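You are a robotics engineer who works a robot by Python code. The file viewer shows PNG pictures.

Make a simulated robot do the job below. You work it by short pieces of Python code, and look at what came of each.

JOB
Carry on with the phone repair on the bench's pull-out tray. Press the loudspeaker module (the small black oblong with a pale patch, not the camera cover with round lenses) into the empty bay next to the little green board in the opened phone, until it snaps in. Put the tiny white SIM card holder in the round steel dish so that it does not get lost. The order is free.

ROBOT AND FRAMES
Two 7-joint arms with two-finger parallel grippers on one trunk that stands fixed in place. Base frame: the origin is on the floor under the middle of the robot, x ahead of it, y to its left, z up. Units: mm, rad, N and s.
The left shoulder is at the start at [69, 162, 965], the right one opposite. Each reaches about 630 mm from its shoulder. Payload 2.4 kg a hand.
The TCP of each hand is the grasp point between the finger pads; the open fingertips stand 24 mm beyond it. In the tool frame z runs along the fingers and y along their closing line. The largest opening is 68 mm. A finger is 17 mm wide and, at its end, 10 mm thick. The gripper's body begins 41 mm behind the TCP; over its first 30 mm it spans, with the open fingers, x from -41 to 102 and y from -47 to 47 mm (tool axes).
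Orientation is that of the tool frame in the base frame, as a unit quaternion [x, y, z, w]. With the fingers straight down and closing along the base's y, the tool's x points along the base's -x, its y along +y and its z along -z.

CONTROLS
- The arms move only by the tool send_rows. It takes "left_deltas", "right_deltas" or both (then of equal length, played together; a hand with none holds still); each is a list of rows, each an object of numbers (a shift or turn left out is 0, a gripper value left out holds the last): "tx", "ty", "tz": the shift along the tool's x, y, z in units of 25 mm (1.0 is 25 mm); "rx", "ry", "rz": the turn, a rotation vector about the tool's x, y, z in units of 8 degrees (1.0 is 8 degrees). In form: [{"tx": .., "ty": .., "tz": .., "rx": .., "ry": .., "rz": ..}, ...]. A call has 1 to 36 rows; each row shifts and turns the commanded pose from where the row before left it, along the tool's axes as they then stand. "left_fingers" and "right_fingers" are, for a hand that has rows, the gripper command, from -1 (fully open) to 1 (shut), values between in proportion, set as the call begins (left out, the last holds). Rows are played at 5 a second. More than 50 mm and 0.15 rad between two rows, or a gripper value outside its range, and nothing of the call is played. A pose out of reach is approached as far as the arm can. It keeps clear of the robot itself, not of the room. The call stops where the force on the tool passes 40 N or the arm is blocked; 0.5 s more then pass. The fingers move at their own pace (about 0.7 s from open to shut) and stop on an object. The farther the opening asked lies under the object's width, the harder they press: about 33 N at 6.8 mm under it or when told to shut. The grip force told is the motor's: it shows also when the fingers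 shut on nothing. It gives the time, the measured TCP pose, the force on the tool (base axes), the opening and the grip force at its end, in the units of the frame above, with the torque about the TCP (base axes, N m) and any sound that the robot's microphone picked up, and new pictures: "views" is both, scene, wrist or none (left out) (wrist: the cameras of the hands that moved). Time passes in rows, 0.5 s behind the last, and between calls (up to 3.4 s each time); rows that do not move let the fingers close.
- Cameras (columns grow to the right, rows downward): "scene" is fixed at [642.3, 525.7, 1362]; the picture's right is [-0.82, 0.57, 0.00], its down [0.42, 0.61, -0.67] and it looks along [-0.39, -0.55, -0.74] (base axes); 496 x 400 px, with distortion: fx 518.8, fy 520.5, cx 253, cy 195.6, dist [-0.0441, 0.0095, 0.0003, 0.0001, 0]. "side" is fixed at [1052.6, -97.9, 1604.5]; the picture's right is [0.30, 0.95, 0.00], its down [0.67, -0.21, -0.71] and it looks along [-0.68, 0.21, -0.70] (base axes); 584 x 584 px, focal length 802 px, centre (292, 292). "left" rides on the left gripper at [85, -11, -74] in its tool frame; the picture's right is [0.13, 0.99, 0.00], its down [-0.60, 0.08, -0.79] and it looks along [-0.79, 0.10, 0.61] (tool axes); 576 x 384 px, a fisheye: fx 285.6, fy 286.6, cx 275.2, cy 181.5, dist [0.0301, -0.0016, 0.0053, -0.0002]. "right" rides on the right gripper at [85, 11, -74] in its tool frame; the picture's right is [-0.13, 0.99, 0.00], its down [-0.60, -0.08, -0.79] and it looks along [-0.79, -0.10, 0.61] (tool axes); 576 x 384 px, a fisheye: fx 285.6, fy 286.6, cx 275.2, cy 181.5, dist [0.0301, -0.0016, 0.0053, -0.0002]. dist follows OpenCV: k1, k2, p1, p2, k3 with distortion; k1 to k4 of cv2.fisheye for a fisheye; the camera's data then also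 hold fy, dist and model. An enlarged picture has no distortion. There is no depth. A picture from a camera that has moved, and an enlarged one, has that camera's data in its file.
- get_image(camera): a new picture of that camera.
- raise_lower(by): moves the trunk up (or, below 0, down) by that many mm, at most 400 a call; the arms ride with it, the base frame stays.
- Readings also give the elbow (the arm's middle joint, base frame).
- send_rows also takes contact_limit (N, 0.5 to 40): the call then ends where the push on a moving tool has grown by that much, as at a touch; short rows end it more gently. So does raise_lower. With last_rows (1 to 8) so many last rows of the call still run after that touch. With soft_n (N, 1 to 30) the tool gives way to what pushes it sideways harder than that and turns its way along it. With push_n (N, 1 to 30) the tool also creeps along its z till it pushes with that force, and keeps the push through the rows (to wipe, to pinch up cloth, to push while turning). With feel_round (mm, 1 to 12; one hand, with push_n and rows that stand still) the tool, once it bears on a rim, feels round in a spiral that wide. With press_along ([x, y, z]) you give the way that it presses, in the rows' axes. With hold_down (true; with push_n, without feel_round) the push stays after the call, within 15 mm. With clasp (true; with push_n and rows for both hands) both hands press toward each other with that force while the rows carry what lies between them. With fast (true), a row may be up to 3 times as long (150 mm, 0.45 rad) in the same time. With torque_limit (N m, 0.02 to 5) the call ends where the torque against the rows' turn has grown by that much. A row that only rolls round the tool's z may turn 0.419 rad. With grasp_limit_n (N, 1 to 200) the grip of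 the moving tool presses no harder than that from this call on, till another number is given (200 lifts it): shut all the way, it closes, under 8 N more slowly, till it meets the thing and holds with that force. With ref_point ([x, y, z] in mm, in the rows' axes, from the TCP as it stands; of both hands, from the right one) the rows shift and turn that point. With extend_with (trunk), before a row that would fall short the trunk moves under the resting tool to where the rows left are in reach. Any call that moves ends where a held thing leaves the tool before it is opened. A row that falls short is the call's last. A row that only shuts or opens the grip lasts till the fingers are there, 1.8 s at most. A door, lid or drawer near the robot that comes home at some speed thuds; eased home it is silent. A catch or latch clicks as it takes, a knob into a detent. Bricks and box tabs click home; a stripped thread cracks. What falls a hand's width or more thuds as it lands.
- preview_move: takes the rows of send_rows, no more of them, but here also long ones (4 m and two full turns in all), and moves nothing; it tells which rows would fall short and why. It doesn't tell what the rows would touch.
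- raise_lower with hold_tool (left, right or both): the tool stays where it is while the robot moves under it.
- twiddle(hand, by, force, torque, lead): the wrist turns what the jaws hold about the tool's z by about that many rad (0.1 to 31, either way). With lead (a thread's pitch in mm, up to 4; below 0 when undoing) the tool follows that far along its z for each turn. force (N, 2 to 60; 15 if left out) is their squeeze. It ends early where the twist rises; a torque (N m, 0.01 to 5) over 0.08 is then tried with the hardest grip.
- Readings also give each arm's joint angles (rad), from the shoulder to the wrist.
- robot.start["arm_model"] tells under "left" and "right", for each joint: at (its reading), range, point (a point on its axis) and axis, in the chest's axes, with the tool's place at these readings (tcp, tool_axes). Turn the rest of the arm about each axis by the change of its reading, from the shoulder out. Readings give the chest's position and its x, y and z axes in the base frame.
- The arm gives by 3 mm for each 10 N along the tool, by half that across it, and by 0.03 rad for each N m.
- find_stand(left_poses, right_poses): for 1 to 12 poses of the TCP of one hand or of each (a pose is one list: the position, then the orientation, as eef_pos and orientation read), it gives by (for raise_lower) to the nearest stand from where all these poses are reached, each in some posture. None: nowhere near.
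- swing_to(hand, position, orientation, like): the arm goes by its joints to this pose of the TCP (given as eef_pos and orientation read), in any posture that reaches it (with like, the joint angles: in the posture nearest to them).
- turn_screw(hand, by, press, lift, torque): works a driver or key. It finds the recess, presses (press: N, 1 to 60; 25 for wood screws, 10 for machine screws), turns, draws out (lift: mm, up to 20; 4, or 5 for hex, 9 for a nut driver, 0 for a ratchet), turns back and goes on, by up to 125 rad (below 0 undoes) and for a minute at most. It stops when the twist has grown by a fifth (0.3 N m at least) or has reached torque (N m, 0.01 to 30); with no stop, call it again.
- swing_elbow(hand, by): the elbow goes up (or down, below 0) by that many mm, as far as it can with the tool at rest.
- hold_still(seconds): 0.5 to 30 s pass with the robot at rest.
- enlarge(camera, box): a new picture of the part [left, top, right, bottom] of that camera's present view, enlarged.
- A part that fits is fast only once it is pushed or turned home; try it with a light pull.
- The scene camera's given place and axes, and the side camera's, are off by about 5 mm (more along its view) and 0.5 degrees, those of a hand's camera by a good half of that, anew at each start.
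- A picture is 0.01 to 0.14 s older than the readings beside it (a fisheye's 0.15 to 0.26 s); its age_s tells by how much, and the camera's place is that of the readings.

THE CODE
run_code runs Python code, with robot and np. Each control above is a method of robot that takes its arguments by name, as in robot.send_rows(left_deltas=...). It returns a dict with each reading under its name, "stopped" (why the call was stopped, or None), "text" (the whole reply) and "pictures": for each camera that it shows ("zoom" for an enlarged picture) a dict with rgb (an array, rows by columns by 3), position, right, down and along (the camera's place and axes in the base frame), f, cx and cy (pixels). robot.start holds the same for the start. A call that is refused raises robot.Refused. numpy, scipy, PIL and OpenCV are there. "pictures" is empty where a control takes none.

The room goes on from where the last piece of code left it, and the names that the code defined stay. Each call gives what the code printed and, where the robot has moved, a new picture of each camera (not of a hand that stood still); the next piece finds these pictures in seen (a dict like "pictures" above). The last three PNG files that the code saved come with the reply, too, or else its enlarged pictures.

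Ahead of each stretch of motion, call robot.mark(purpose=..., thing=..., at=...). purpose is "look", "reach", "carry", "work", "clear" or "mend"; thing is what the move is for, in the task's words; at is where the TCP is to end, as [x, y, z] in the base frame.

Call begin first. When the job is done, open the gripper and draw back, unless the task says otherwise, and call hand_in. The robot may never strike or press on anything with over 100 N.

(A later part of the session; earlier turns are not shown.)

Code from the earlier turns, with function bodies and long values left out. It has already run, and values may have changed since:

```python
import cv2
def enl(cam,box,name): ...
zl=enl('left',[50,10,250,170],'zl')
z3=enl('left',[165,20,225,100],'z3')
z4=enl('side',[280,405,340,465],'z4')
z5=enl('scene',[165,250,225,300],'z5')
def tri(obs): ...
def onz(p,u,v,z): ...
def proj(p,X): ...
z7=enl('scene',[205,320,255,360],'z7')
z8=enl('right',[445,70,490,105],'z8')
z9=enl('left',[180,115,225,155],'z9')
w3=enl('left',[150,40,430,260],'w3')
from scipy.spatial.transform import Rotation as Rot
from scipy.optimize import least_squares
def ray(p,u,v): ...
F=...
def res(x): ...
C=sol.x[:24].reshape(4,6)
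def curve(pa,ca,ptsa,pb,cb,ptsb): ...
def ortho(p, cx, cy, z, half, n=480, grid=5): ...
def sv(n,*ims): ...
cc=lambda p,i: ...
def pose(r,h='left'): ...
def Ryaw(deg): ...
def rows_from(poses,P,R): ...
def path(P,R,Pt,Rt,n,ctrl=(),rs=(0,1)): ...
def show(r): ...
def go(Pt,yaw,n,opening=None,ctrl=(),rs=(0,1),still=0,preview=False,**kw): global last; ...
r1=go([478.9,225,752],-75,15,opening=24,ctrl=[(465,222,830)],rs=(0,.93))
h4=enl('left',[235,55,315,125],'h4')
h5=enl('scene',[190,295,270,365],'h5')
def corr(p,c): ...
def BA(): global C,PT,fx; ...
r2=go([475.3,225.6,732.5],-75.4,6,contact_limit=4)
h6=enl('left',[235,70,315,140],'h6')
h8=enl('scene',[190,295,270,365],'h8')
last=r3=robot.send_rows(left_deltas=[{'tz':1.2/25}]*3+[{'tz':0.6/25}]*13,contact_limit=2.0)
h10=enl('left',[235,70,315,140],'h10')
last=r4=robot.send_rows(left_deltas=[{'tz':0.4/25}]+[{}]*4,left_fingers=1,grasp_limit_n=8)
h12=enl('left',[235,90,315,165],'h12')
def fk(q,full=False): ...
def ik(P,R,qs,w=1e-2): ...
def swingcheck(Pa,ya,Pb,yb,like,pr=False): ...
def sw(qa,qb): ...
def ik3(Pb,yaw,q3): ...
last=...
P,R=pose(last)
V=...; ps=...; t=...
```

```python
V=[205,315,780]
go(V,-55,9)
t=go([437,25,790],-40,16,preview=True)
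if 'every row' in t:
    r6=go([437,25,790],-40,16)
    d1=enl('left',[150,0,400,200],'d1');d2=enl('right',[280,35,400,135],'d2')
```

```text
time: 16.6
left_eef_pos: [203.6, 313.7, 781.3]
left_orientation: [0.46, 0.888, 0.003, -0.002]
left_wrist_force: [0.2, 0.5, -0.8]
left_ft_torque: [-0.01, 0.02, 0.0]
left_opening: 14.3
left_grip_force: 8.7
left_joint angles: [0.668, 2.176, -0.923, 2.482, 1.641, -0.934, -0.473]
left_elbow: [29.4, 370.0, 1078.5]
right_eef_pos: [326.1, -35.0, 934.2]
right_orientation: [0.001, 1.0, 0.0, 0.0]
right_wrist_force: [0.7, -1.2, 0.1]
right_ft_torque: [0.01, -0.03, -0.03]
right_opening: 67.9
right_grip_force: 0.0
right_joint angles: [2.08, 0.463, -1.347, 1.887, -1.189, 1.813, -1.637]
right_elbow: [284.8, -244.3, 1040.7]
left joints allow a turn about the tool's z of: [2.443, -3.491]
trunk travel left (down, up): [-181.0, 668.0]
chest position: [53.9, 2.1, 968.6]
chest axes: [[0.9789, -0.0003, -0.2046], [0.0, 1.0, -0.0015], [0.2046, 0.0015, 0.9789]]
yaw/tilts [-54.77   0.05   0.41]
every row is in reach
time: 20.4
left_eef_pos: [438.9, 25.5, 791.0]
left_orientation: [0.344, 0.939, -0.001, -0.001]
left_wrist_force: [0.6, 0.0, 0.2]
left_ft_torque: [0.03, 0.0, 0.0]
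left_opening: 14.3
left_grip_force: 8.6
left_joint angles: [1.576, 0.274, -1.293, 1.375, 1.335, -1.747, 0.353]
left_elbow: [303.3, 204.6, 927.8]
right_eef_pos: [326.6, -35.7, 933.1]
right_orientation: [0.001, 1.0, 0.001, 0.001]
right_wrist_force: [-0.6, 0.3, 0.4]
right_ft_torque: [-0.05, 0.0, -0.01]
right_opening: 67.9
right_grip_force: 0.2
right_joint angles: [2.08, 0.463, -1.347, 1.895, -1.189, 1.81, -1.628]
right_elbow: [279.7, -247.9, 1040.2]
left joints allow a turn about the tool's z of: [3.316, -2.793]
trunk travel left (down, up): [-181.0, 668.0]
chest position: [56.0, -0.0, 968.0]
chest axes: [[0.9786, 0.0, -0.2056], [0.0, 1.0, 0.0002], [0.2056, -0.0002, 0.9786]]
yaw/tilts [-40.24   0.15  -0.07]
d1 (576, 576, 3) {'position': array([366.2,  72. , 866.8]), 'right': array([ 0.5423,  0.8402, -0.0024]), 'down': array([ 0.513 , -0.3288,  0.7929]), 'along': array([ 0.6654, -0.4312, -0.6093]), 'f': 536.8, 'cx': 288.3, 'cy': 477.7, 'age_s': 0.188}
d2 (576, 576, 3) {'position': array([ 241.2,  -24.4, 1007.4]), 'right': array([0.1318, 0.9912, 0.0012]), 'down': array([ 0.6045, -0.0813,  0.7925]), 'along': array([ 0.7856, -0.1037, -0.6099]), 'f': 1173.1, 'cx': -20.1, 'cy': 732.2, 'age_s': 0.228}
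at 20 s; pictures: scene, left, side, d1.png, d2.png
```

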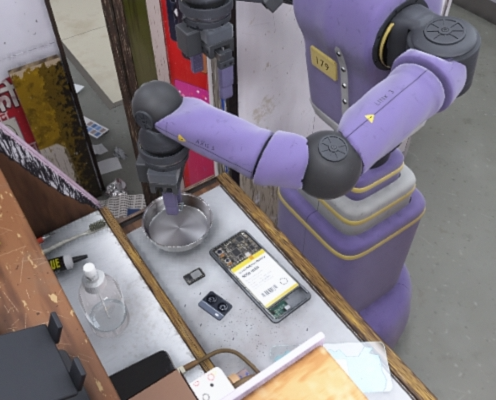

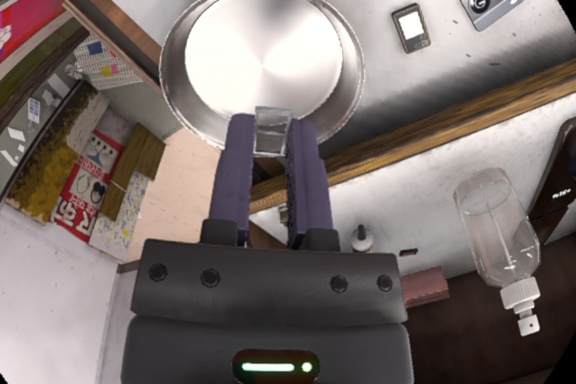

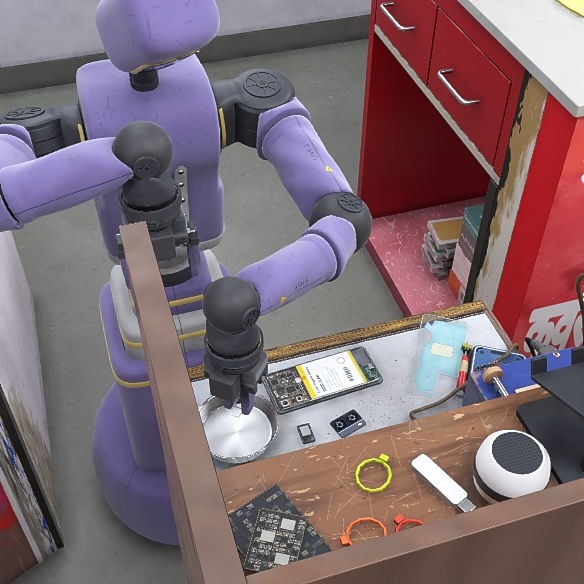

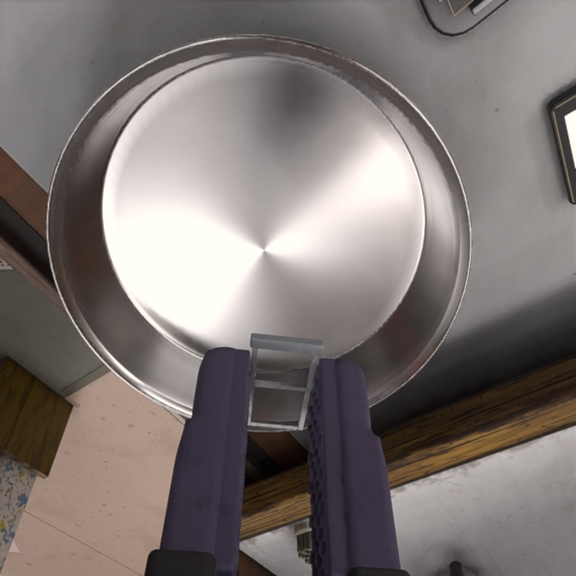

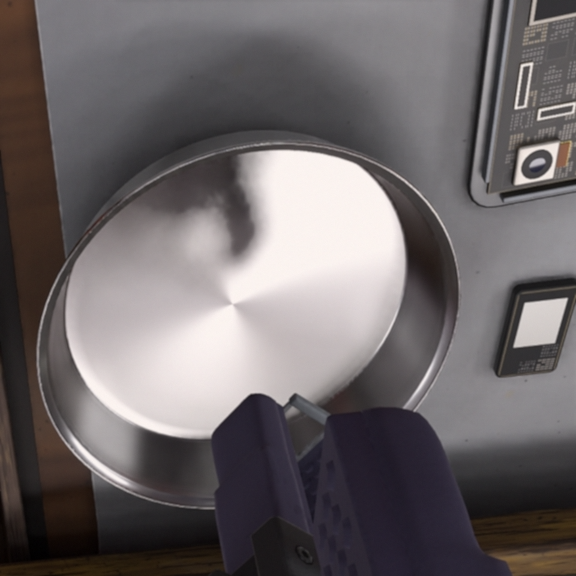

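```python
d3=enl('left',[375,0,445,62],'d3')
print(tri([(cc(d1,2),265,251),(cc(d2,3),233,303),(cc(zl,2),66,357)]))
P,R=pose(last)
ps=path(P,R,[437,23,740],R,6)
last=robot.send_rows(left_deltas=rows_from(ps,P,R)+[{'tz':0.9/25}]*18,contact_limit=2.0);r7=last;show(last)
d4=enl('left',[215,70,335,185],'d4');d5=enl('right',[280,35,400,135],'d5')
```

```text
d3 (576, 576, 3) {'position': array([366.2,  72. , 866.8]), 'right': array([ 0.5423,  0.8402, -0.0024]), 'down': array([ 0.513 , -0.3288,  0.7929]), 'along': array([ 0.6654, -0.4312, -0.6093]), 'f': 1463.4, 'cx': -562.5, 'cy': 1229.9, 'age_s': 0.188}
(array([434.5,  22.1, 711.1]), [1.0, 0.6, 0.6])
time: 24.5
left_eef_pos: [435.1, 22.2, 734.3]
left_orientation: [0.344, 0.939, -0.001, 0.0]
left_wrist_force: [0.3, -0.2, -0.8]
left_ft_torque: [-0.02, -0.03, -0.01]
left_opening: 14.3
left_grip_force: 8.6
left_joint angles: [1.459, 0.265, -1.346, 1.347, 1.241, -1.632, 0.333]
left_elbow: [296.7, 198.8, 897.8]
right_eef_pos: [326.5, -35.7, 933.1]
right_orientation: [0.001, 1.0, 0.001, 0.0]
right_wrist_force: [0.1, 0.1, -0.1]
right_ft_torque: [0.02, 0.0, 0.0]
right_opening: 67.9
right_grip_force: 0.0
right_joint angles: [2.08, 0.463, -1.347, 1.895, -1.189, 1.81, -1.628]
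right_elbow: [279.7, -247.9, 1040.2]
left joints allow a turn about the tool's z of: [3.316, -2.793]
trunk travel left (down, up): [-182.0, 667.0]
chest position: [55.9, -0.0, 968.0]
chest axes: [[0.9787, 0.0, -0.2055], [0.0, 1.0, 0.0002], [0.2055, -0.0002, 0.9787]]
stopped in row 13 (left hand): the force on the tool changed by as much as was asked; the commanded pose now lies on the row's line, as far along as the tool got
yaw/tilts [-40.24   0.04  -0.11]
d4 (576, 576, 3) {'position': array([363.3,  71.2, 809.4]), 'right': array([ 0.542 ,  0.8404, -0.0016]), 'down': array([ 0.5127, -0.3292,  0.7929]), 'along': array([ 0.6658, -0.4306, -0.6093]), 'f': 1289.2, 'cx': 288.9, 'cy': 546.4, 'age_s': 0.168}
d5 (576, 576, 3) {'position': array([ 241.2,  -24.4, 1007.4]), 'right': array([0.1318, 0.9912, 0.0013]), 'down': array([ 0.6046, -0.0815,  0.7924]), 'along': array([ 0.7855, -0.1036, -0.61  ]), 'f': 1173.1, 'cx': -20.1, 'cy': 732.2, 'age_s': 0.242}
at 24 s; pictures: scene, left, side, d3.png, d4.png, d5.png
```

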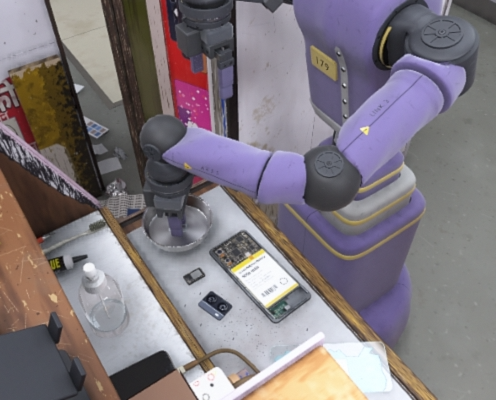

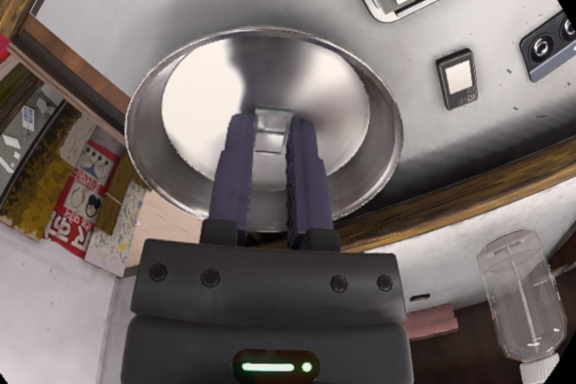

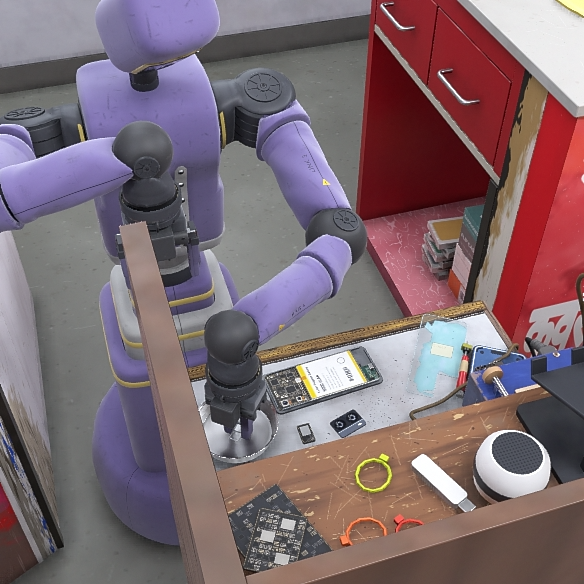

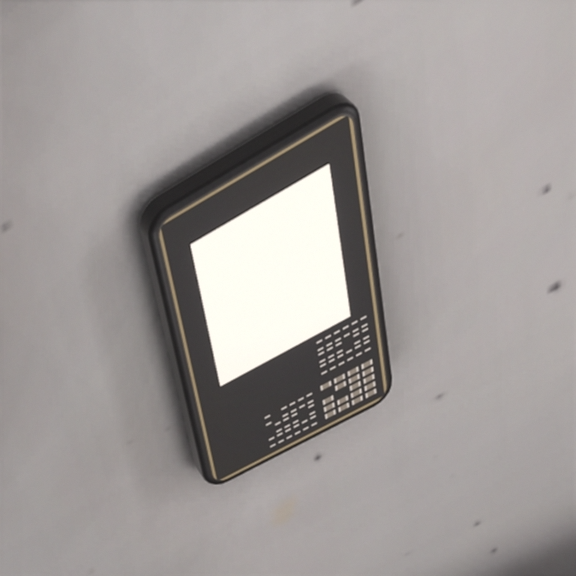

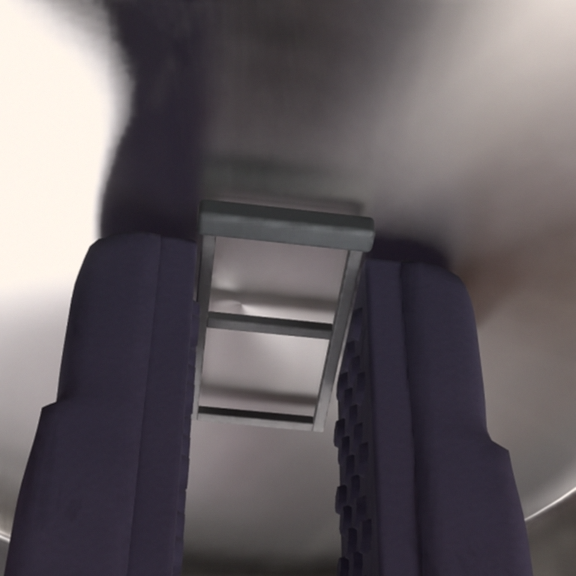

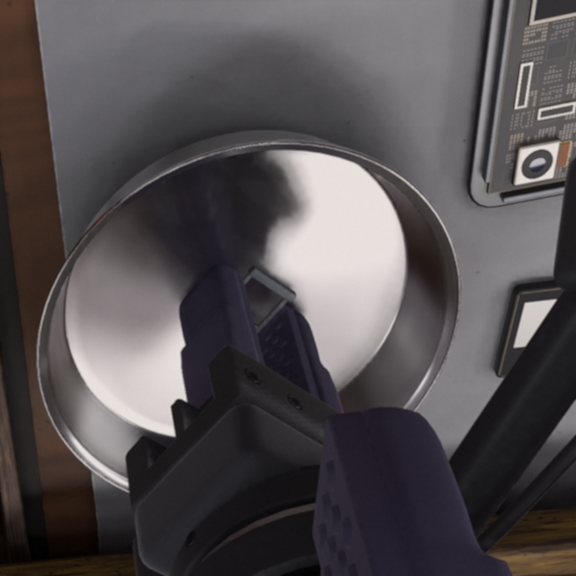

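```python
d6=enl('left',[420,42,495,117],'d6')
print(onz(cc(d3,2),190,243,704.5),onz(cc(d3,2),350,316,704.5))
robot.mark(purpose='clear',thing='SIM card holder',at=[435,22,775])
last=robot.send_rows(left_deltas=[{}],left_fingers=1-2*27/68);print(last['left_opening'],last['stopped'])
robot.mark(purpose='reach',thing='loudspeaker module',at=[460,111,726.5])
tgt=[460,111,746];ct=[(435,20,800),(460,116,805)]
print([p.round().tolist() for p,_ in path(*pose(last),tgt,Ryaw(0),12,ct)])
if 'every row' in go(tgt,0,12,ctrl=ct,rs=(.2,1),preview=True) and last['left_opening']>20:
    r8=go(tgt,0,12,ctrl=ct,rs=(.2,1))
    e1=enl('left',[230,60,320,145],'e1');e2=enl('right',[365,55,440,125],'e2');e3=enl('scene',[135,180,235,300],'e3')
```

```text
d6 (576, 576, 3) {'position': array([363.3,  71.2, 809.4]), 'right': array([ 0.542 ,  0.8404, -0.0016]), 'down': array([ 0.5127, -0.3292,  0.7929]), 'along': array([ 0.6658, -0.4306, -0.6093]), 'f': 1201.6, 'cx': -672.8, 'cy': 831.9, 'age_s': 0.168}
[449.46629793 106.30955734 704.5       ] [464.63207895 118.36359748 704.5       ]
27.0 None
[[437.0, 23.0, 738.0], [437.0, 24.0, 748.0], [438.0, 28.0, 760.0], [440.0, 37.0, 773.0], [443.0, 51.0, 782.0], [448.0, 68.0, 787.0], [452.0, 84.0, 786.0], [456.0, 98.0, 779.0], [458.0, 107.0, 769.0], [460.0, 111.0, 758.0], [460.0, 111.0, 749.0], [460.0, 111.0, 746.0]]
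every row is in reach
time: 28.4
left_eef_pos: [460.2, 112.2, 746.3]
left_orientation: [-0.002, 1.0, 0.002, 0.0]
left_wrist_force: [-1.4, 0.9, 0.1]
left_ft_torque: [-0.01, 0.01, 0.02]
left_opening: 27.1
left_grip_force: 0.1
left_joint angles: [1.431, 0.485, -1.216, 1.356, 1.229, -1.684, 0.801]
left_elbow: [282.2, 252.5, 900.5]
right_eef_pos: [326.6, -35.2, 933.1]
right_orientation: [0.001, 1.0, 0.0, 0.001]
right_wrist_force: [0.3, 0.3, -0.1]
right_ft_torque: [0.03, -0.02, 0.01]
right_opening: 67.9
right_grip_force: 0.0
right_joint angles: [2.08, 0.463, -1.347, 1.895, -1.189, 1.81, -1.628]
right_elbow: [279.7, -247.9, 1040.2]
left joints allow a turn about the tool's z of: [3.84, -2.269]
trunk travel left (down, up): [-182.0, 667.0]
chest position: [56.0, 0.5, 968.0]
chest axes: [[0.9786, -0.0001, -0.2056], [0.0, 1.0, -0.0003], [0.2056, 0.0003, 0.9786]]
yaw/tilts [0.23 0.   0.23]
e1 (576, 576, 3) {'position': array([374. , 102.1, 821. ]), 'right': array([-0.1348,  0.9909,  0.0047]), 'down': array([0.6057, 0.0787, 0.7917]), 'along': array([ 0.7842,  0.1095, -0.6108]), 'f': 1714.4, 'cx': 289.4, 'cy': 784.9, 'age_s': 0.178}
e2 (576, 576, 3) {'position': array([ 241.4,  -24.4, 1008.5]), 'right': array([0.1304, 0.9914, 0.0008]), 'down': array([ 0.6047, -0.0801,  0.7924]), 'along': array([ 0.7857, -0.1029, -0.6099]), 'f': 1593.7, 'cx': -523.5, 'cy': 872.3, 'age_s': 0.218}
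e3 (394, 496, 3) {'position': array([ 642.3,  525.7, 1362. ]), 'right': array([-0.8203,  0.572 ,  0.    ]), 'down': array([ 0.4224,  0.6058, -0.6743]), 'along': array([-0.3857, -0.5531, -0.7385]), 'f': 1703.1, 'cx': 472.0, 'cy': 51.2, 'age_s': 0.052}
at 28 s; pictures: scene, left, side, e1.png, e2.png, e3.png
```

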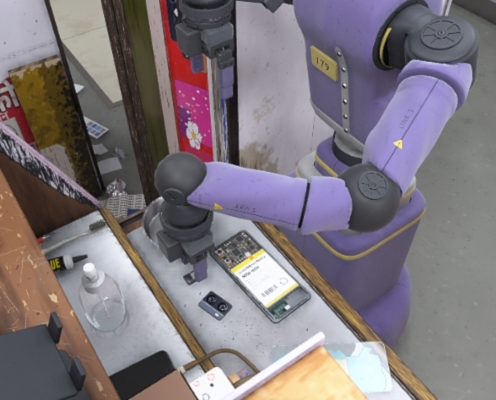

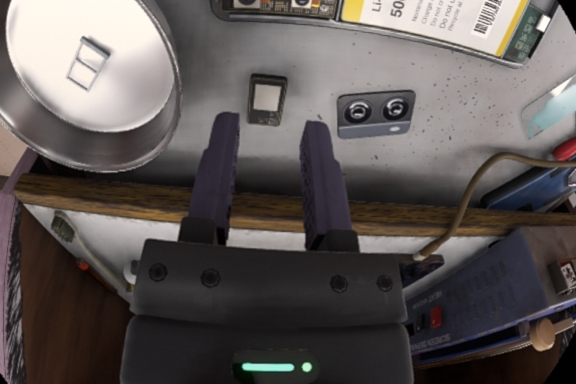

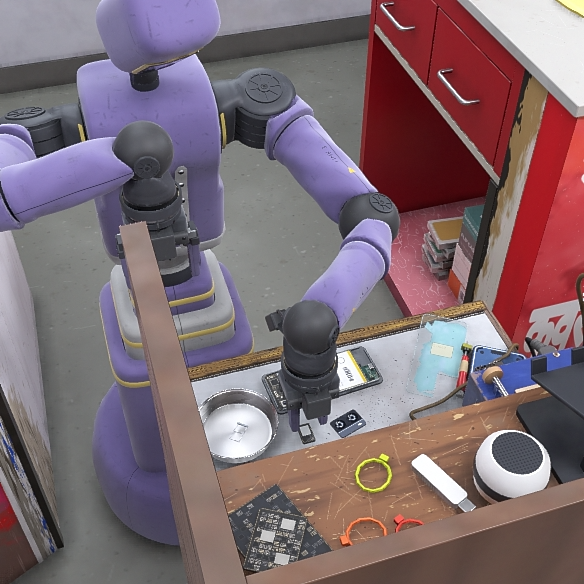

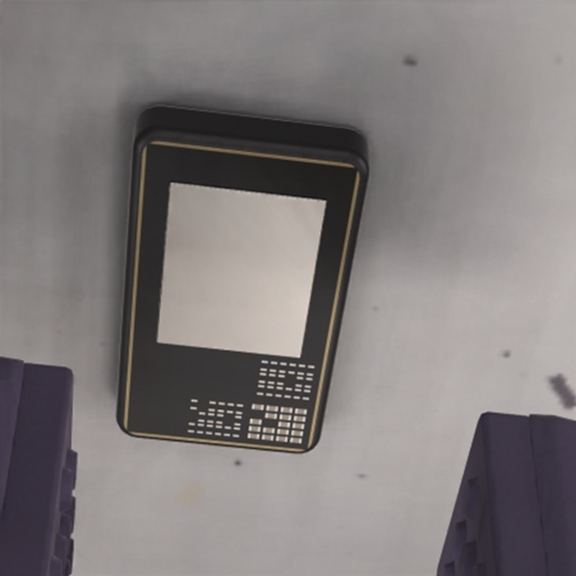

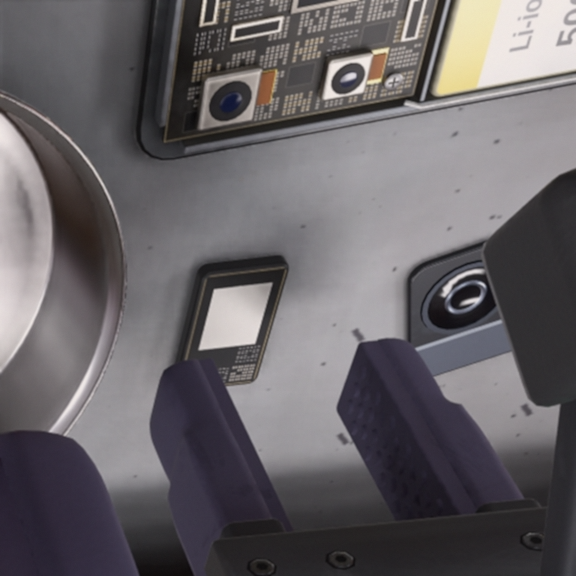

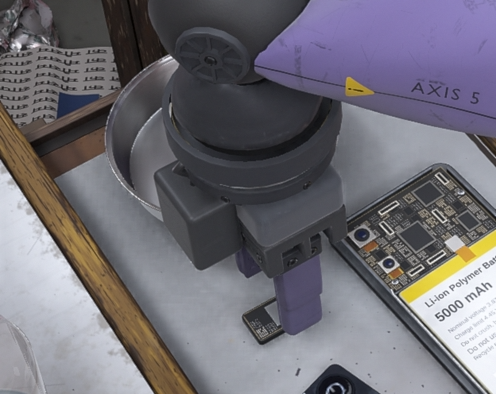

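```python
e4=enl('side',[280,400,340,460],'e4');e5=enl('scene',[165,250,225,300],'e5');e6=enl('left',[330,80,420,145],'e6')
def camB(p): return np.c_[p['right'],p['down'],p['along']]
for r,p in[(robot.start,z3),(r1,h4),(r2,h6),(r3,h10),(r4,h12),(r6,d3),(r7,d6),(r8,e1)]:
    P,R=pose(r);print(R.inv().apply(p['position']-P).round(1),R.inv().apply(p['along']).round(4),R.inv().apply(p['right']).round(4))
sv('q',e4['rgb'],cv2.resize(d6['rgb'],(576,576)).repeat(1,0)[list(range(576))+[575]*8]);sv('e5',e5['rgb']);sv('e6',e6['rgb'])
```

```text
e4 (584, 584, 3) {'position': array([1052.6,  -97.9, 1604.5]), 'right': array([0.2975, 0.9547, 0.    ]), 'down': array([ 0.6712, -0.2092, -0.7111]), 'along': array([-0.6789,  0.2116, -0.7031]), 'f': 7808.7, 'cx': 116.8, 'cy': -1051.2, 'age_s': 0.093}
e5 (394, 496, 3) {'position': array([ 642.3,  525.7, 1362. ]), 'right': array([-0.8203,  0.572 ,  0.    ]), 'down': array([ 0.4224,  0.6058, -0.6743]), 'along': array([-0.3857, -0.5531, -0.7385]), 'f': 4081.2, 'cx': 705.3, 'cy': -426.9, 'age_s': 0.052}
e6 (576, 576, 3) {'position': array([374. , 102.1, 821. ]), 'right': array([-0.1348,  0.9909,  0.0047]), 'down': array([0.6057, 0.0787, 0.7917]), 'along': array([ 0.7842,  0.1095, -0.6108]), 'f': 1515.0, 'cx': -295.3, 'cy': 690.2, 'age_s': 0.178}
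[ 85.4 -11.4 -72.9] [-0.7865  0.1016  0.6092] [ 0.1271  0.9919 -0.0014]
[ 86.9 -12.5 -74.6] [-0.7874  0.1015  0.6081] [0.128  0.9918 0.0004]
[ 86.2 -13.  -73.1] [-0.7881  0.1028  0.6069] [ 0.1285  0.9917 -0.0011]
[ 87.3 -11.4 -73.1] [-0.7869  0.1014  0.6087] [ 0.1273  0.9919 -0.0005]
[ 85.9 -12.  -74.9] [-0.7861  0.1036  0.6092] [ 0.1298  0.9915 -0.0009]
[ 85.6 -11.7 -75.7] [-0.7872  0.1023  0.6081] [0.1288 0.9917 0.    ]
[ 86.4  -9.1 -75.1] [-0.786   0.1026  0.6096] [ 0.1292  0.9916 -0.0004]
[ 86.2  -9.5 -74.7] [-0.7846  0.1039  0.6112] [ 0.1308  0.9914 -0.0007]
at 28 s; pictures: q.png, e5.png, e6.png
```

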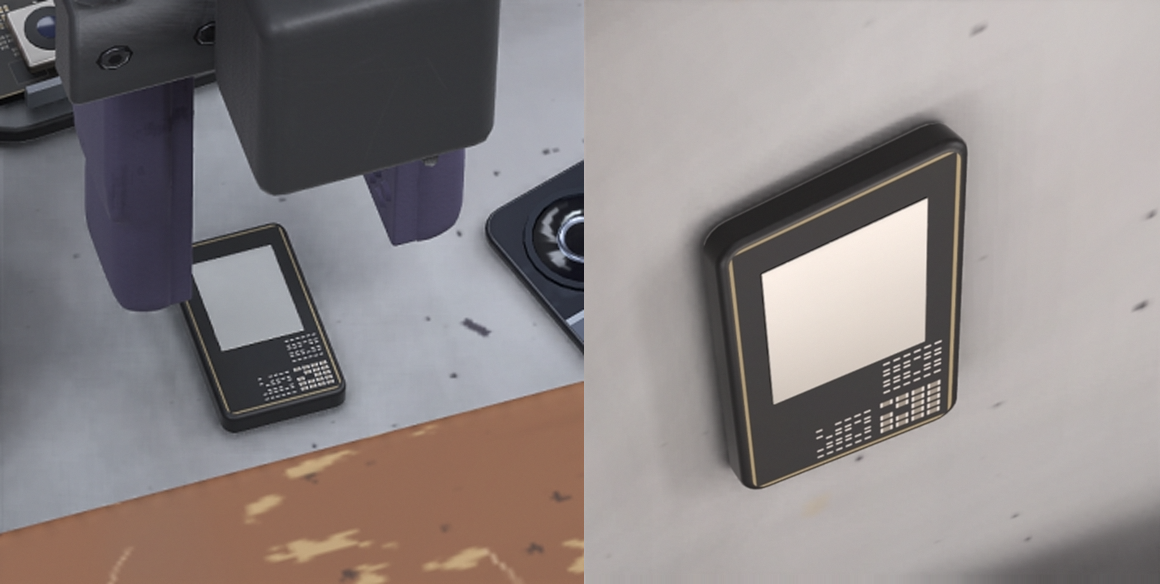

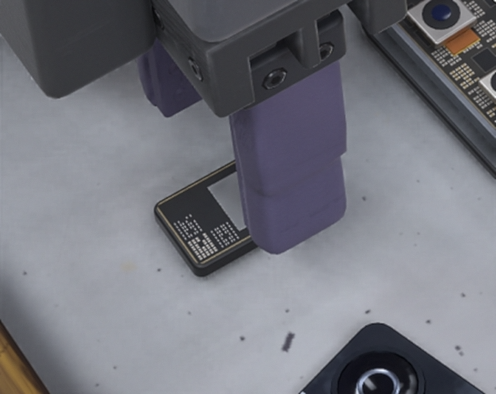

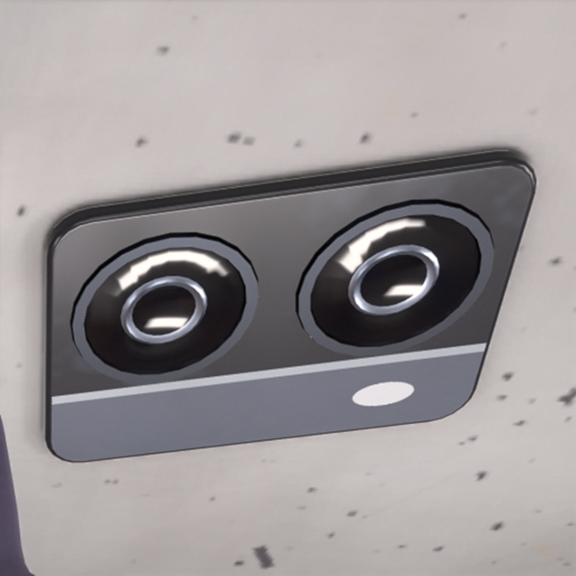

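```python
al=np.array([-.7866,.1025,.6089]);al/=np.linalg.norm(al);rt=np.array([.129,.9916,0]);rt-=al*(rt@al);rt/=np.linalg.norm(rt)
MB=np.c_[rt,np.cross(al,rt),al];MP=np.array([85.,-11,-74])
F['p1']=[(1,z4,190,216),(0,z5,275,151),(2,e1,171,183),(2,d3,190,243),(2,d6,178,273),(3,e2,214,289)]
F['p2']=[(1,z4,271,196),(0,z5,307,193),(2,e1,326,200),(2,d3,330,164),(2,d6,343,198),(3,e2,272,282)]
F['p3']=[(1,z4,304,281),(0,z5,239,231),(2,e1,300,357),(2,d3,350,316),(2,d6,341,341),(3,e2,257,343)]
F['p4']=[(1,z4,222,302),(0,z5,207,186),(2,e1,157,342),(2,d3,219,386),(2,d6,190,404),(3,e2,199,350)]
F['tA']=[(1,z4,314,398),(0,z5,159,270),(2,e1,238,463),(2,d3,318,457),(2,d6,274,458)]
F['tB']=[(1,z4,476,278),(0,z5,288,342),(2,e1,563,390),(3,e2,358,334)]
F['simA']+=[(2,h10,208,491),(2,h6,177,405)];F['simB']+=[(2,h10,412,511),(2,h6,376,425)];F['simC']+=[(2,h6,161,547)];F['simD']+=[(2,h6,346,566)]
F['t1']=[(2,h4,222,84),(2,h6,237,179),(2,h10,273,271),(2,h12,264,103)]
F['t2']=[(2,h4,390,62),(2,h6,424,156),(2,h10,467,248),(2,h12,461,81)]
F['t3']=[(2,h4,283,349),(2,h6,302,444),(2,h10,336,534),(2,h12,328,371),(0,z7,196,203),(3,z8,211,423)]
F['t4']=[(2,h4,284,520),(2,h12,326,539),(0,z7,99,144)]
F['lens1']+=[(2,e6,164,309),(3,e2,465,294)];F['lens2']+=[(2,e6,394,279)];F['pcam']+=[(3,e2,231,101)]
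# (cam,pic,u,v,left pic of that time,sx,sy,opening)
FT=[(2,h4,70,468,h4,1,-1,24),(2,h4,481,513,h4,1,1,24),(2,z9,207,89,z9,1,-1,68),(2,w3,387,260,z9,1,1,68),
(2,h10,68,359,h10,1,-1,23.9),(2,h10,483,405,h10,1,1,23.9),(2,h12,147,204,h12,1,-1,14.3),(2,h12,406,233,h12,1,1,14.3),
(2,e1,72,369,e1,1,-1,27.05),(2,e1,483,413,e1,1,1,27.05),
(0,h5,286,176,h4,1,-1,24),(0,h5,212,256,h4,1,1,24),(0,h8,299,225,h6,1,-1,24),
(3,e2,361,343,e1,1,1,27.05),(3,e2,337,407,e1,-1,1,27.05),(1,e4,394,246,e1,-1,1,27.05),(1,e4,191,298,e1,-1,-1,27.05),(0,e5,167,118,e1,-1,-1,27.05)]
key=lambda p:tuple(np.round(p['position'],2))
def toolof(p,v):
    R=Rot.from_matrix(camB(p)@MB.T);P=p['position']-R.apply(MP)
    return P+v[:3],Rot.from_rotvec(v[3:])*R
def view(p,c,C,V):
    if c<2:return corr(p,C[c])
    v=V.get(key(p),np.zeros(6))
    if c==3:return corr(p,C[c]+v*.4)
    P,R=toolof(p,v);q=dict(p);q['position']=P+R.apply(MP);B=R.as_matrix()@MB
    q['right'],q['down'],q['along']=B.T
    return corr(q,C[2])
def BA():
    global C,PT,fx,V,ztray
    names=list(F);X0=np.array([tri([o[1:] for o in F[n]])[0] for n in names])
    ks=sorted({key(o[1]) for n in names for o in F[n] if o[0]>=2});nv=len(ks)
    def un(x):return x[:24].reshape(4,6),x[24:29],dict(zip(ks,x[29:29+6*nv].reshape(-1,6))),x[29+6*nv:].reshape(-1,3)
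    def res(x,lab=None):
        C,f,V,X=un(x);r=[];cache={}
        def vw(p,c):
            if id(p) not in cache:cache[id(p)]=view(p,c,C,V)
            return cache[id(p)]
        for i in range(4):
            s=1 if i<2 else .55
            r+=list(C[i,:3]/(4*s))+list(C[i,3:]/(0.006*s))
        for v in V.values():r+=list(v[:3]/.8)+list(v[3:]/.003)
        for n,P in zip(names,X):
            for c,p,u,v in F[n]:
                e=(proj(vw(p,c),P)-[u,v])/1.0;r+=list(e)
                if lab and abs(e).max()>2.5:print('res',n,c,u,v,e.round(1))
            if n[0]=='t':r.append((P[2]-f[4])/.1)
        for c,p,u,v,pl,sx,sy,op in FT:
            P,R=toolof(pl,V[key(pl)]);e=(proj(vw(p,c),P+R.apply([sx*f[0],sy*(op/2*f[3]+f[1]),24]))-[u,v])/2;r+=list(e)
            if lab and abs(e).max()>2:print('res ft',c,u,v,e.round(1))
        r+=[(f[0]-8.3)/1,f[1]/.7,f[2],(f[3]-1)/.01,(toolof(h12,V[key(h12)])[0][2]-24-f[4])/.2]
        for g in(['simA','simB','simC','simD'],['p1','p2','p3','p4']):
            for k in g[1:]: r.append((X[names.index(g[0]),2]-X[names.index(k),2])/0.05)
        return np.array(r)
    sol=least_squares(res,np.r_[np.zeros(24),8.3,0,0,1,701,np.zeros(6*nv),X0.ravel()],x_scale='jac',max_nfev=12)
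    sol=least_squares(res,sol.x,x_scale='jac',loss='soft_l1',max_nfev=8)
    C,fx,V,X=un(sol.x);ztray=fx[4];res(sol.x,1);print(C.round(4),fx,sol.cost)
    for k in V:print(np.array(k),V[k].round(4))
    PT=dict(zip(names,X))
    for n in names:print(n,PT[n].round(2))
BA()
Pt,Rt=toolof(e1,V[key(e1)]);print('tool',Pt,(Rt*Ryaw(0).inv()).as_euler('zyx',degrees=True))
vv=lambda p,c:view(p,c,C,V)
sv('o1',*[ortho(vv(p,i),460,112,PT['p1'][2],20,n=480) for p,i in[(e1,2),(z4,1),(z5,0)]])
```

```text
res lens1 2 354 411 [0.2 2.7]
res ft 0 286 176 [-0.5  3.1]
[[-2.4609 -2.3018  7.4083  0.003   0.0046 -0.0032]
 [ 2.4218  0.867   3.7617 -0.0079  0.0003 -0.006 ]
 [ 2.0371 -2.411   1.1546  0.0028 -0.0019 -0.0058]
 [-1.1817 -0.9305 -1.8161  0.0055  0.0006  0.0012]] [  7.97912979   0.93609233   0.           0.99960024 699.98564489] 63.651888846129424
[227.7 289.8 960. ] [-0.793   0.7966  0.1525  0.0002 -0.0001  0.    ]
[ 240.7  -24.1 1008.1] [ 0.0921  0.2099 -0.0353 -0.0005  0.0016 -0.0001]
[ 241.4  -24.4 1008.5] [-0.1491 -0.2613 -0.0389  0.0016 -0.0013  0.0005]
[363.3  71.2 809.4] [ 0.4887 -0.9617 -0.1399 -0.0003  0.0004  0.0004]
[366.2  72.  866.8] [-0.4503  0.6682 -0.8155 -0.0008  0.001   0.0012]
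[374.  102.1 821. ] [ 0.0417 -0.1835  1.2555 -0.0006  0.     -0.0033]
[439.3 307.8 797.7] [-0.4858 -1.3601  1.3428 -0.001   0.     -0.0001]
[439.8 306.7 799.3] [ 0.0052 -0.3855 -1.0749  0.0004  0.0005  0.0004]
[440.7 305.6 804.8] [ 0.7197  0.5969  1.4799 -0.0005 -0.0002 -0.0006]
[442.8 304.9 828.4] [ 1.1207  0.5661 -1.8972  0.0027  0.0002  0.0011]
p1 [448.16 105.1  704.24]
p3 [463.06 117.   704.24]
patch [455.64 111.06 704.36]
circle [356.21 197.03 707.4 ]
usb [377.57 235.05 706.64]
simA [468.46 225.27 701.03]
simB [481.44 228.84 701.06]
simC [471.82 212.36 701.02]
simD [484.92 215.87 701.05]
lens1 [458.24 159.61 702.35]
lens2 [452.25 179.76 702.21]
pcam [405.62  98.02 707.04]
plug [554.14 244.95 741.42]
p2 [448.17 116.94 704.23]
p4 [463.09 105.09 704.25]
tA [478.94 113.42 700.01]
tB [466.78 140.85 699.99]
t1 [466.19 242.22 699.99]
t2 [475.99 247.96 699.99]
t3 [477.93 224.36 699.95]
t4 [484.3  209.1  699.98]
tool [458.75503726 113.71101422 748.04946537] [0.13890952 0.17359895 0.20553752]
at 28 s; pictures: o1.png
```

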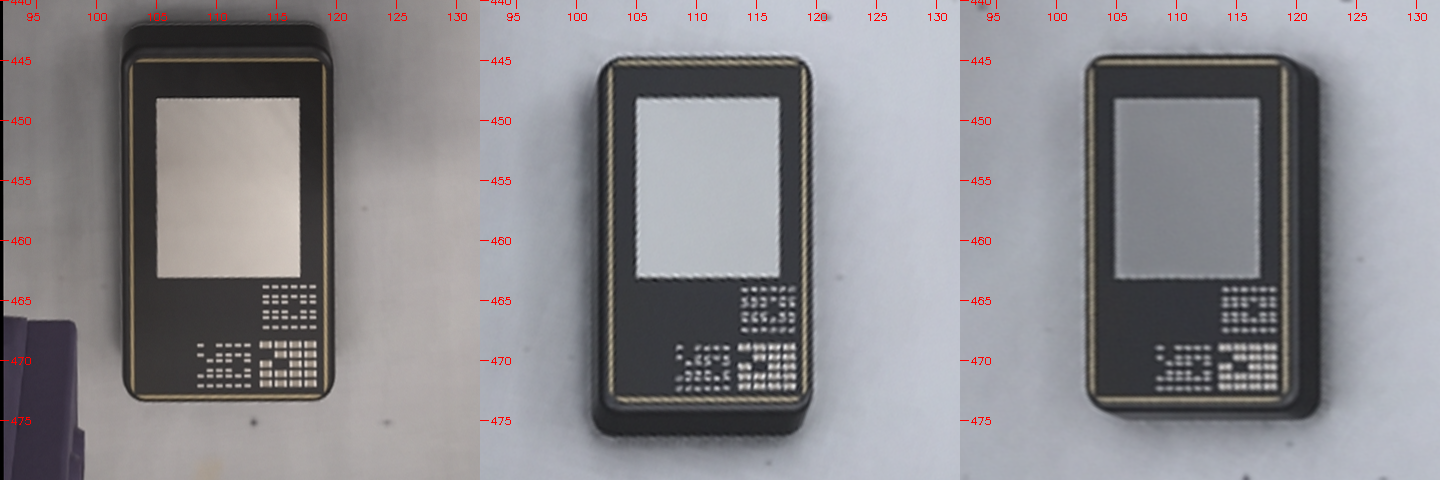

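```python
def shift(d,n,yaw=0,still=0,ctrl=(),opening=None,rot=None,**kw):
    global last
    P,R=pose(last);Rn=(Rot.from_euler('z',yaw,degrees=True) if rot is None else rot)*R
    rows=rows_from(path(P,R,P+np.array(d),Rn,n,[P+np.array(c) for c in ctrl]),P,R)+[{}]*still
    if opening is not None: kw['left_fingers']=1-2*opening/68
    last=robot.send_rows(left_deltas=rows,**kw)
    print({k:last[k] for k in last if k.startswith('left') or k in('stopped','time')});print([l for l in last['text'].split('\n') if not l.startswith(('left','right','chest','trunk','time'))]);return last
def locate(obs):
    p0=obs[0][0];k=key(p0)
    def f(v):
        return np.r_[v[:3]/2,v[3:]/.002,np.concatenate([proj(view(p,2,C,{k:v}),X)-[u,w] for p,X,u,w in obs])/.7]
    s=least_squares(f,np.zeros(6),x_scale='jac');V[k]=s.x;P,R=toolof(p0,s.x)
    print('tool',P.round(2),(R*Ryaw(0).inv()).as_euler('zyx',degrees=True).round(2),'res',np.abs(s.fun[6:]).max().round(1),'sd',np.sqrt(np.diag(np.linalg.inv(s.jac.T@s.jac)))[:3].round(2));return P,R
r9=shift(np.array([459.1,111.05,726.7])-Pt,6,still=1,contact_limit=4)
f1=enl('left',[230,85,320,170],'f1');f2=enl('scene',[165,250,225,300],'f2');f3=enl('side',[280,400,340,460],'f3')
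print([proj(vv(f1,2),PT['p%d'%i]).round() for i in(1,2,3,4)])
```

```text
{'stopped': None, 'time': 29.9, 'left_eef_pos': [460.1, 109.5, 724.9], 'left_orientation': [-0.001, 1.0, 0.002, 0.0], 'left_wrist_force': [0.8, -0.2, -0.2], 'left_ft_torque': [0.0, -0.04, 0.06], 'left_opening': 27.1, 'left_grip_force': 0.1, 'left_joint angles': [1.391, 0.466, -1.232, 1.316, 1.196, -1.632, 0.782], 'left_elbow': [279.4, 247.8, 889.3], "left joints allow a turn about the tool's z of": [3.84, -2.269]}
[]
f1 (576, 576, 3) {'position': array([374.4,  99.6, 799.6]), 'right': array([-0.1297,  0.9915,  0.0022]), 'down': array([0.6043, 0.0773, 0.793 ]), 'along': array([ 0.7861,  0.1042, -0.6092]), 'f': 1751.7, 'cx': 289.4, 'cy': 631.0, 'age_s': 0.184}
f2 (394, 496, 3) {'position': array([ 642.3,  525.7, 1362. ]), 'right': array([-0.8203,  0.572 ,  0.    ]), 'down': array([ 0.4224,  0.6058, -0.6743]), 'along': array([-0.3857, -0.5531, -0.7385]), 'f': 4081.2, 'cx': 705.3, 'cy': -426.9, 'age_s': 0.091}
f3 (584, 584, 3) {'position': array([1052.6,  -97.9, 1604.5]), 'right': array([0.2975, 0.9547, 0.    ]), 'down': array([ 0.6712, -0.2092, -0.7111]), 'along': array([-0.6789,  0.2116, -0.7031]), 'f': 7808.7, 'cx': 116.8, 'cy': -1051.2, 'age_s': 0.066}
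[array([199., 208.]), array([376., 227.]), array([342., 387.]), array([180., 371.])]
at 30 s; pictures: scene, left, side, f1.png, f2.png, f3.png
```

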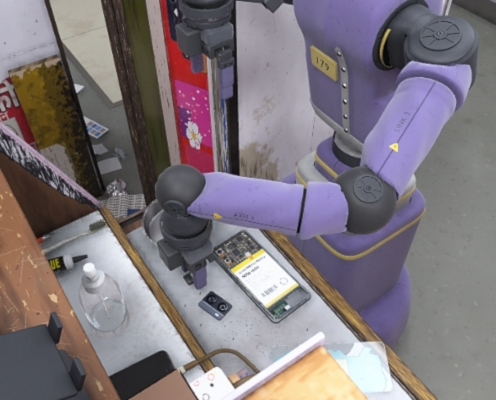

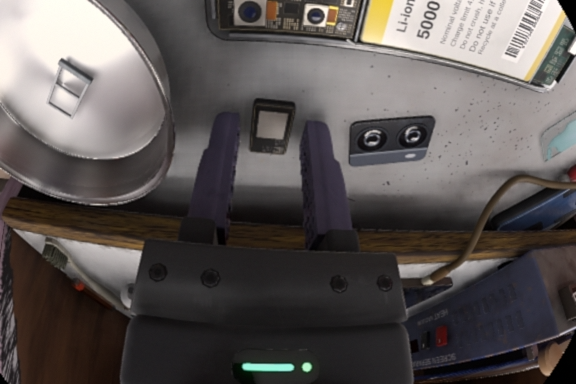

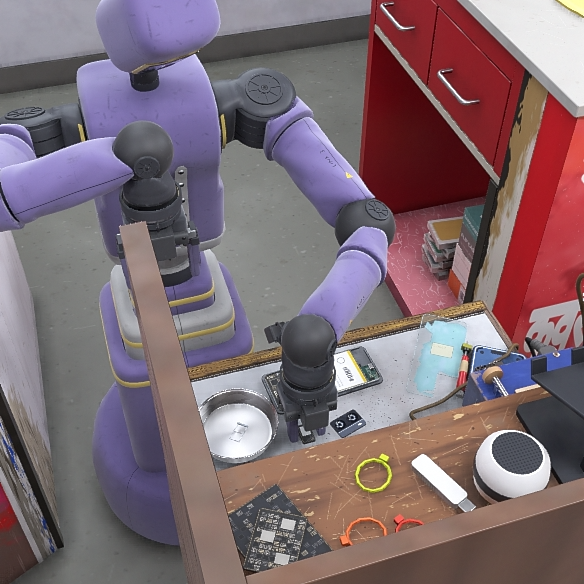

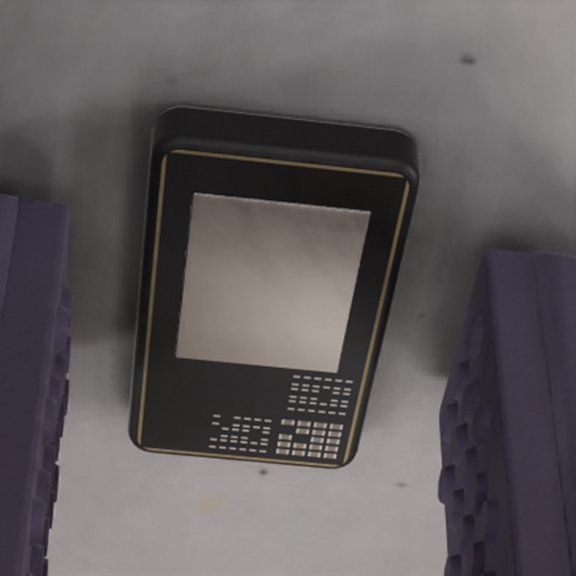

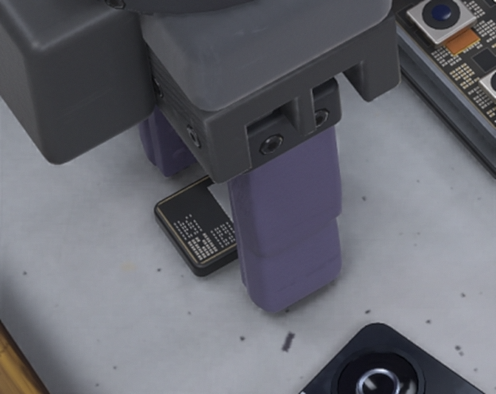

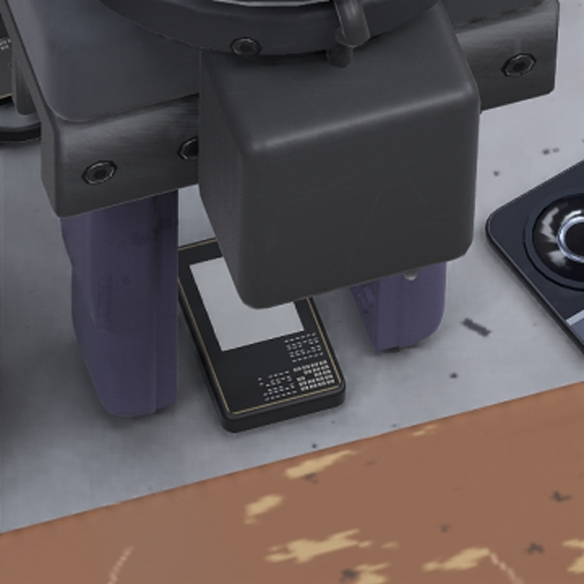

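```python
Pt,Rt=locate([(f1,PT['p1'],193,193),(f1,PT['p2'],371,211),(f1,PT['p3'],338,372),(f1,PT['p4'],176,357),(f1,PT['tA'],263,472)])
for sy,p,c in[(1,f3,1),(-1,f3,1),(-1,f2,0)]:print(proj(vv(p,c),Pt+Rt.apply([-fx[0],sy*(13.53+fx[1]),24])).round(1))
print(tri([(vv(f3,1),176,403),(vv(f2,0),167,177)]))
```

```text
tool [459.86 111.18 726.46] [0.01 0.01 0.18] res 1.1 sd [0.21 0.05 0.25]
[374.9 349.2]
[174.6 400.9]
[164.9 174.9]
(array([467.6,  97. , 701.7]), [0.1, 0.1])
at 30 s; pictures: none, as the robot has not moved
```

```python
last=r10=robot.send_rows(left_deltas=[{}]*4,left_fingers=1,grasp_limit_n=10);show(last)
g1=enl('left',[230,85,320,170],'g1');g2=enl('scene',[165,250,225,300],'g2');g3=enl('side',[280,400,340,460],'g3')
```

```text
time: 31.7
left_eef_pos: [459.8, 109.1, 725.2]
left_orientation: [0.0, 1.0, 0.0, 0.0]
left_wrist_force: [0.3, 0.2, 0.2]
left_mean force: [0.01, 0.05, 0.03]
left_ft_torque: [0.0, -0.02, 0.01]
left_opening: 17.3
left_grip_force: 9.5
left_joint angles: [1.389, 0.468, -1.23, 1.321, 1.197, -1.63, 0.784]
left_elbow: [279.4, 247.8, 889.3]
right_eef_pos: [326.6, -35.3, 933.1]
right_orientation: [0.001, 1.0, 0.0, 0.0]
right_wrist_force: [-0.3, 0.7, -0.5]
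right_mean force: [0.05, -0.03, 0.08]
right_ft_torque: [-0.01, 0.02, 0.01]
right_opening: 67.9
right_grip_force: 0.0
right_joint angles: [2.08, 0.463, -1.347, 1.895, -1.189, 1.81, -1.628]
right_elbow: [279.7, -247.9, 1040.2]
left joints allow a turn about the tool's z of: [3.84, -2.269]
trunk travel left (down, up): [-182.0, 667.0]
chest position: [56.0, 0.5, 968.0]
chest axes: [[0.9786, -0.0001, -0.2056], [0.0, 1.0, -0.0003], [0.2056, 0.0003, 0.9786]]
yaw/tilts [ 0.  0. -0.]
g1 (576, 576, 3) {'position': array([375. ,  98.9, 799.6]), 'right': array([-0.1292,  0.9916, -0.0011]), 'down': array([0.6031, 0.0795, 0.7937]), 'along': array([ 0.7872,  0.1019, -0.6084]), 'f': 1751.7, 'cx': 289.4, 'cy': 631.0, 'age_s': 0.186}
g2 (394, 496, 3) {'position': array([ 642.3,  525.7, 1362. ]), 'right': array([-0.8203,  0.572 ,  0.    ]), 'down': array([ 0.4224,  0.6058, -0.6743]), 'along': array([-0.3857, -0.5531, -0.7385]), 'f': 4081.2, 'cx': 705.3, 'cy': -426.9, 'age_s': 0.094}
g3 (584, 584, 3) {'position': array([1052.6,  -97.9, 1604.5]), 'right': array([0.2975, 0.9547, 0.    ]), 'down': array([ 0.6712, -0.2092, -0.7111]), 'along': array([-0.6789,  0.2116, -0.7031]), 'f': 7808.7, 'cx': 116.8, 'cy': -1051.2, 'age_s': 0.068}
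at 32 s; pictures: scene, left, side, g1.png, g2.png, g3.png
```

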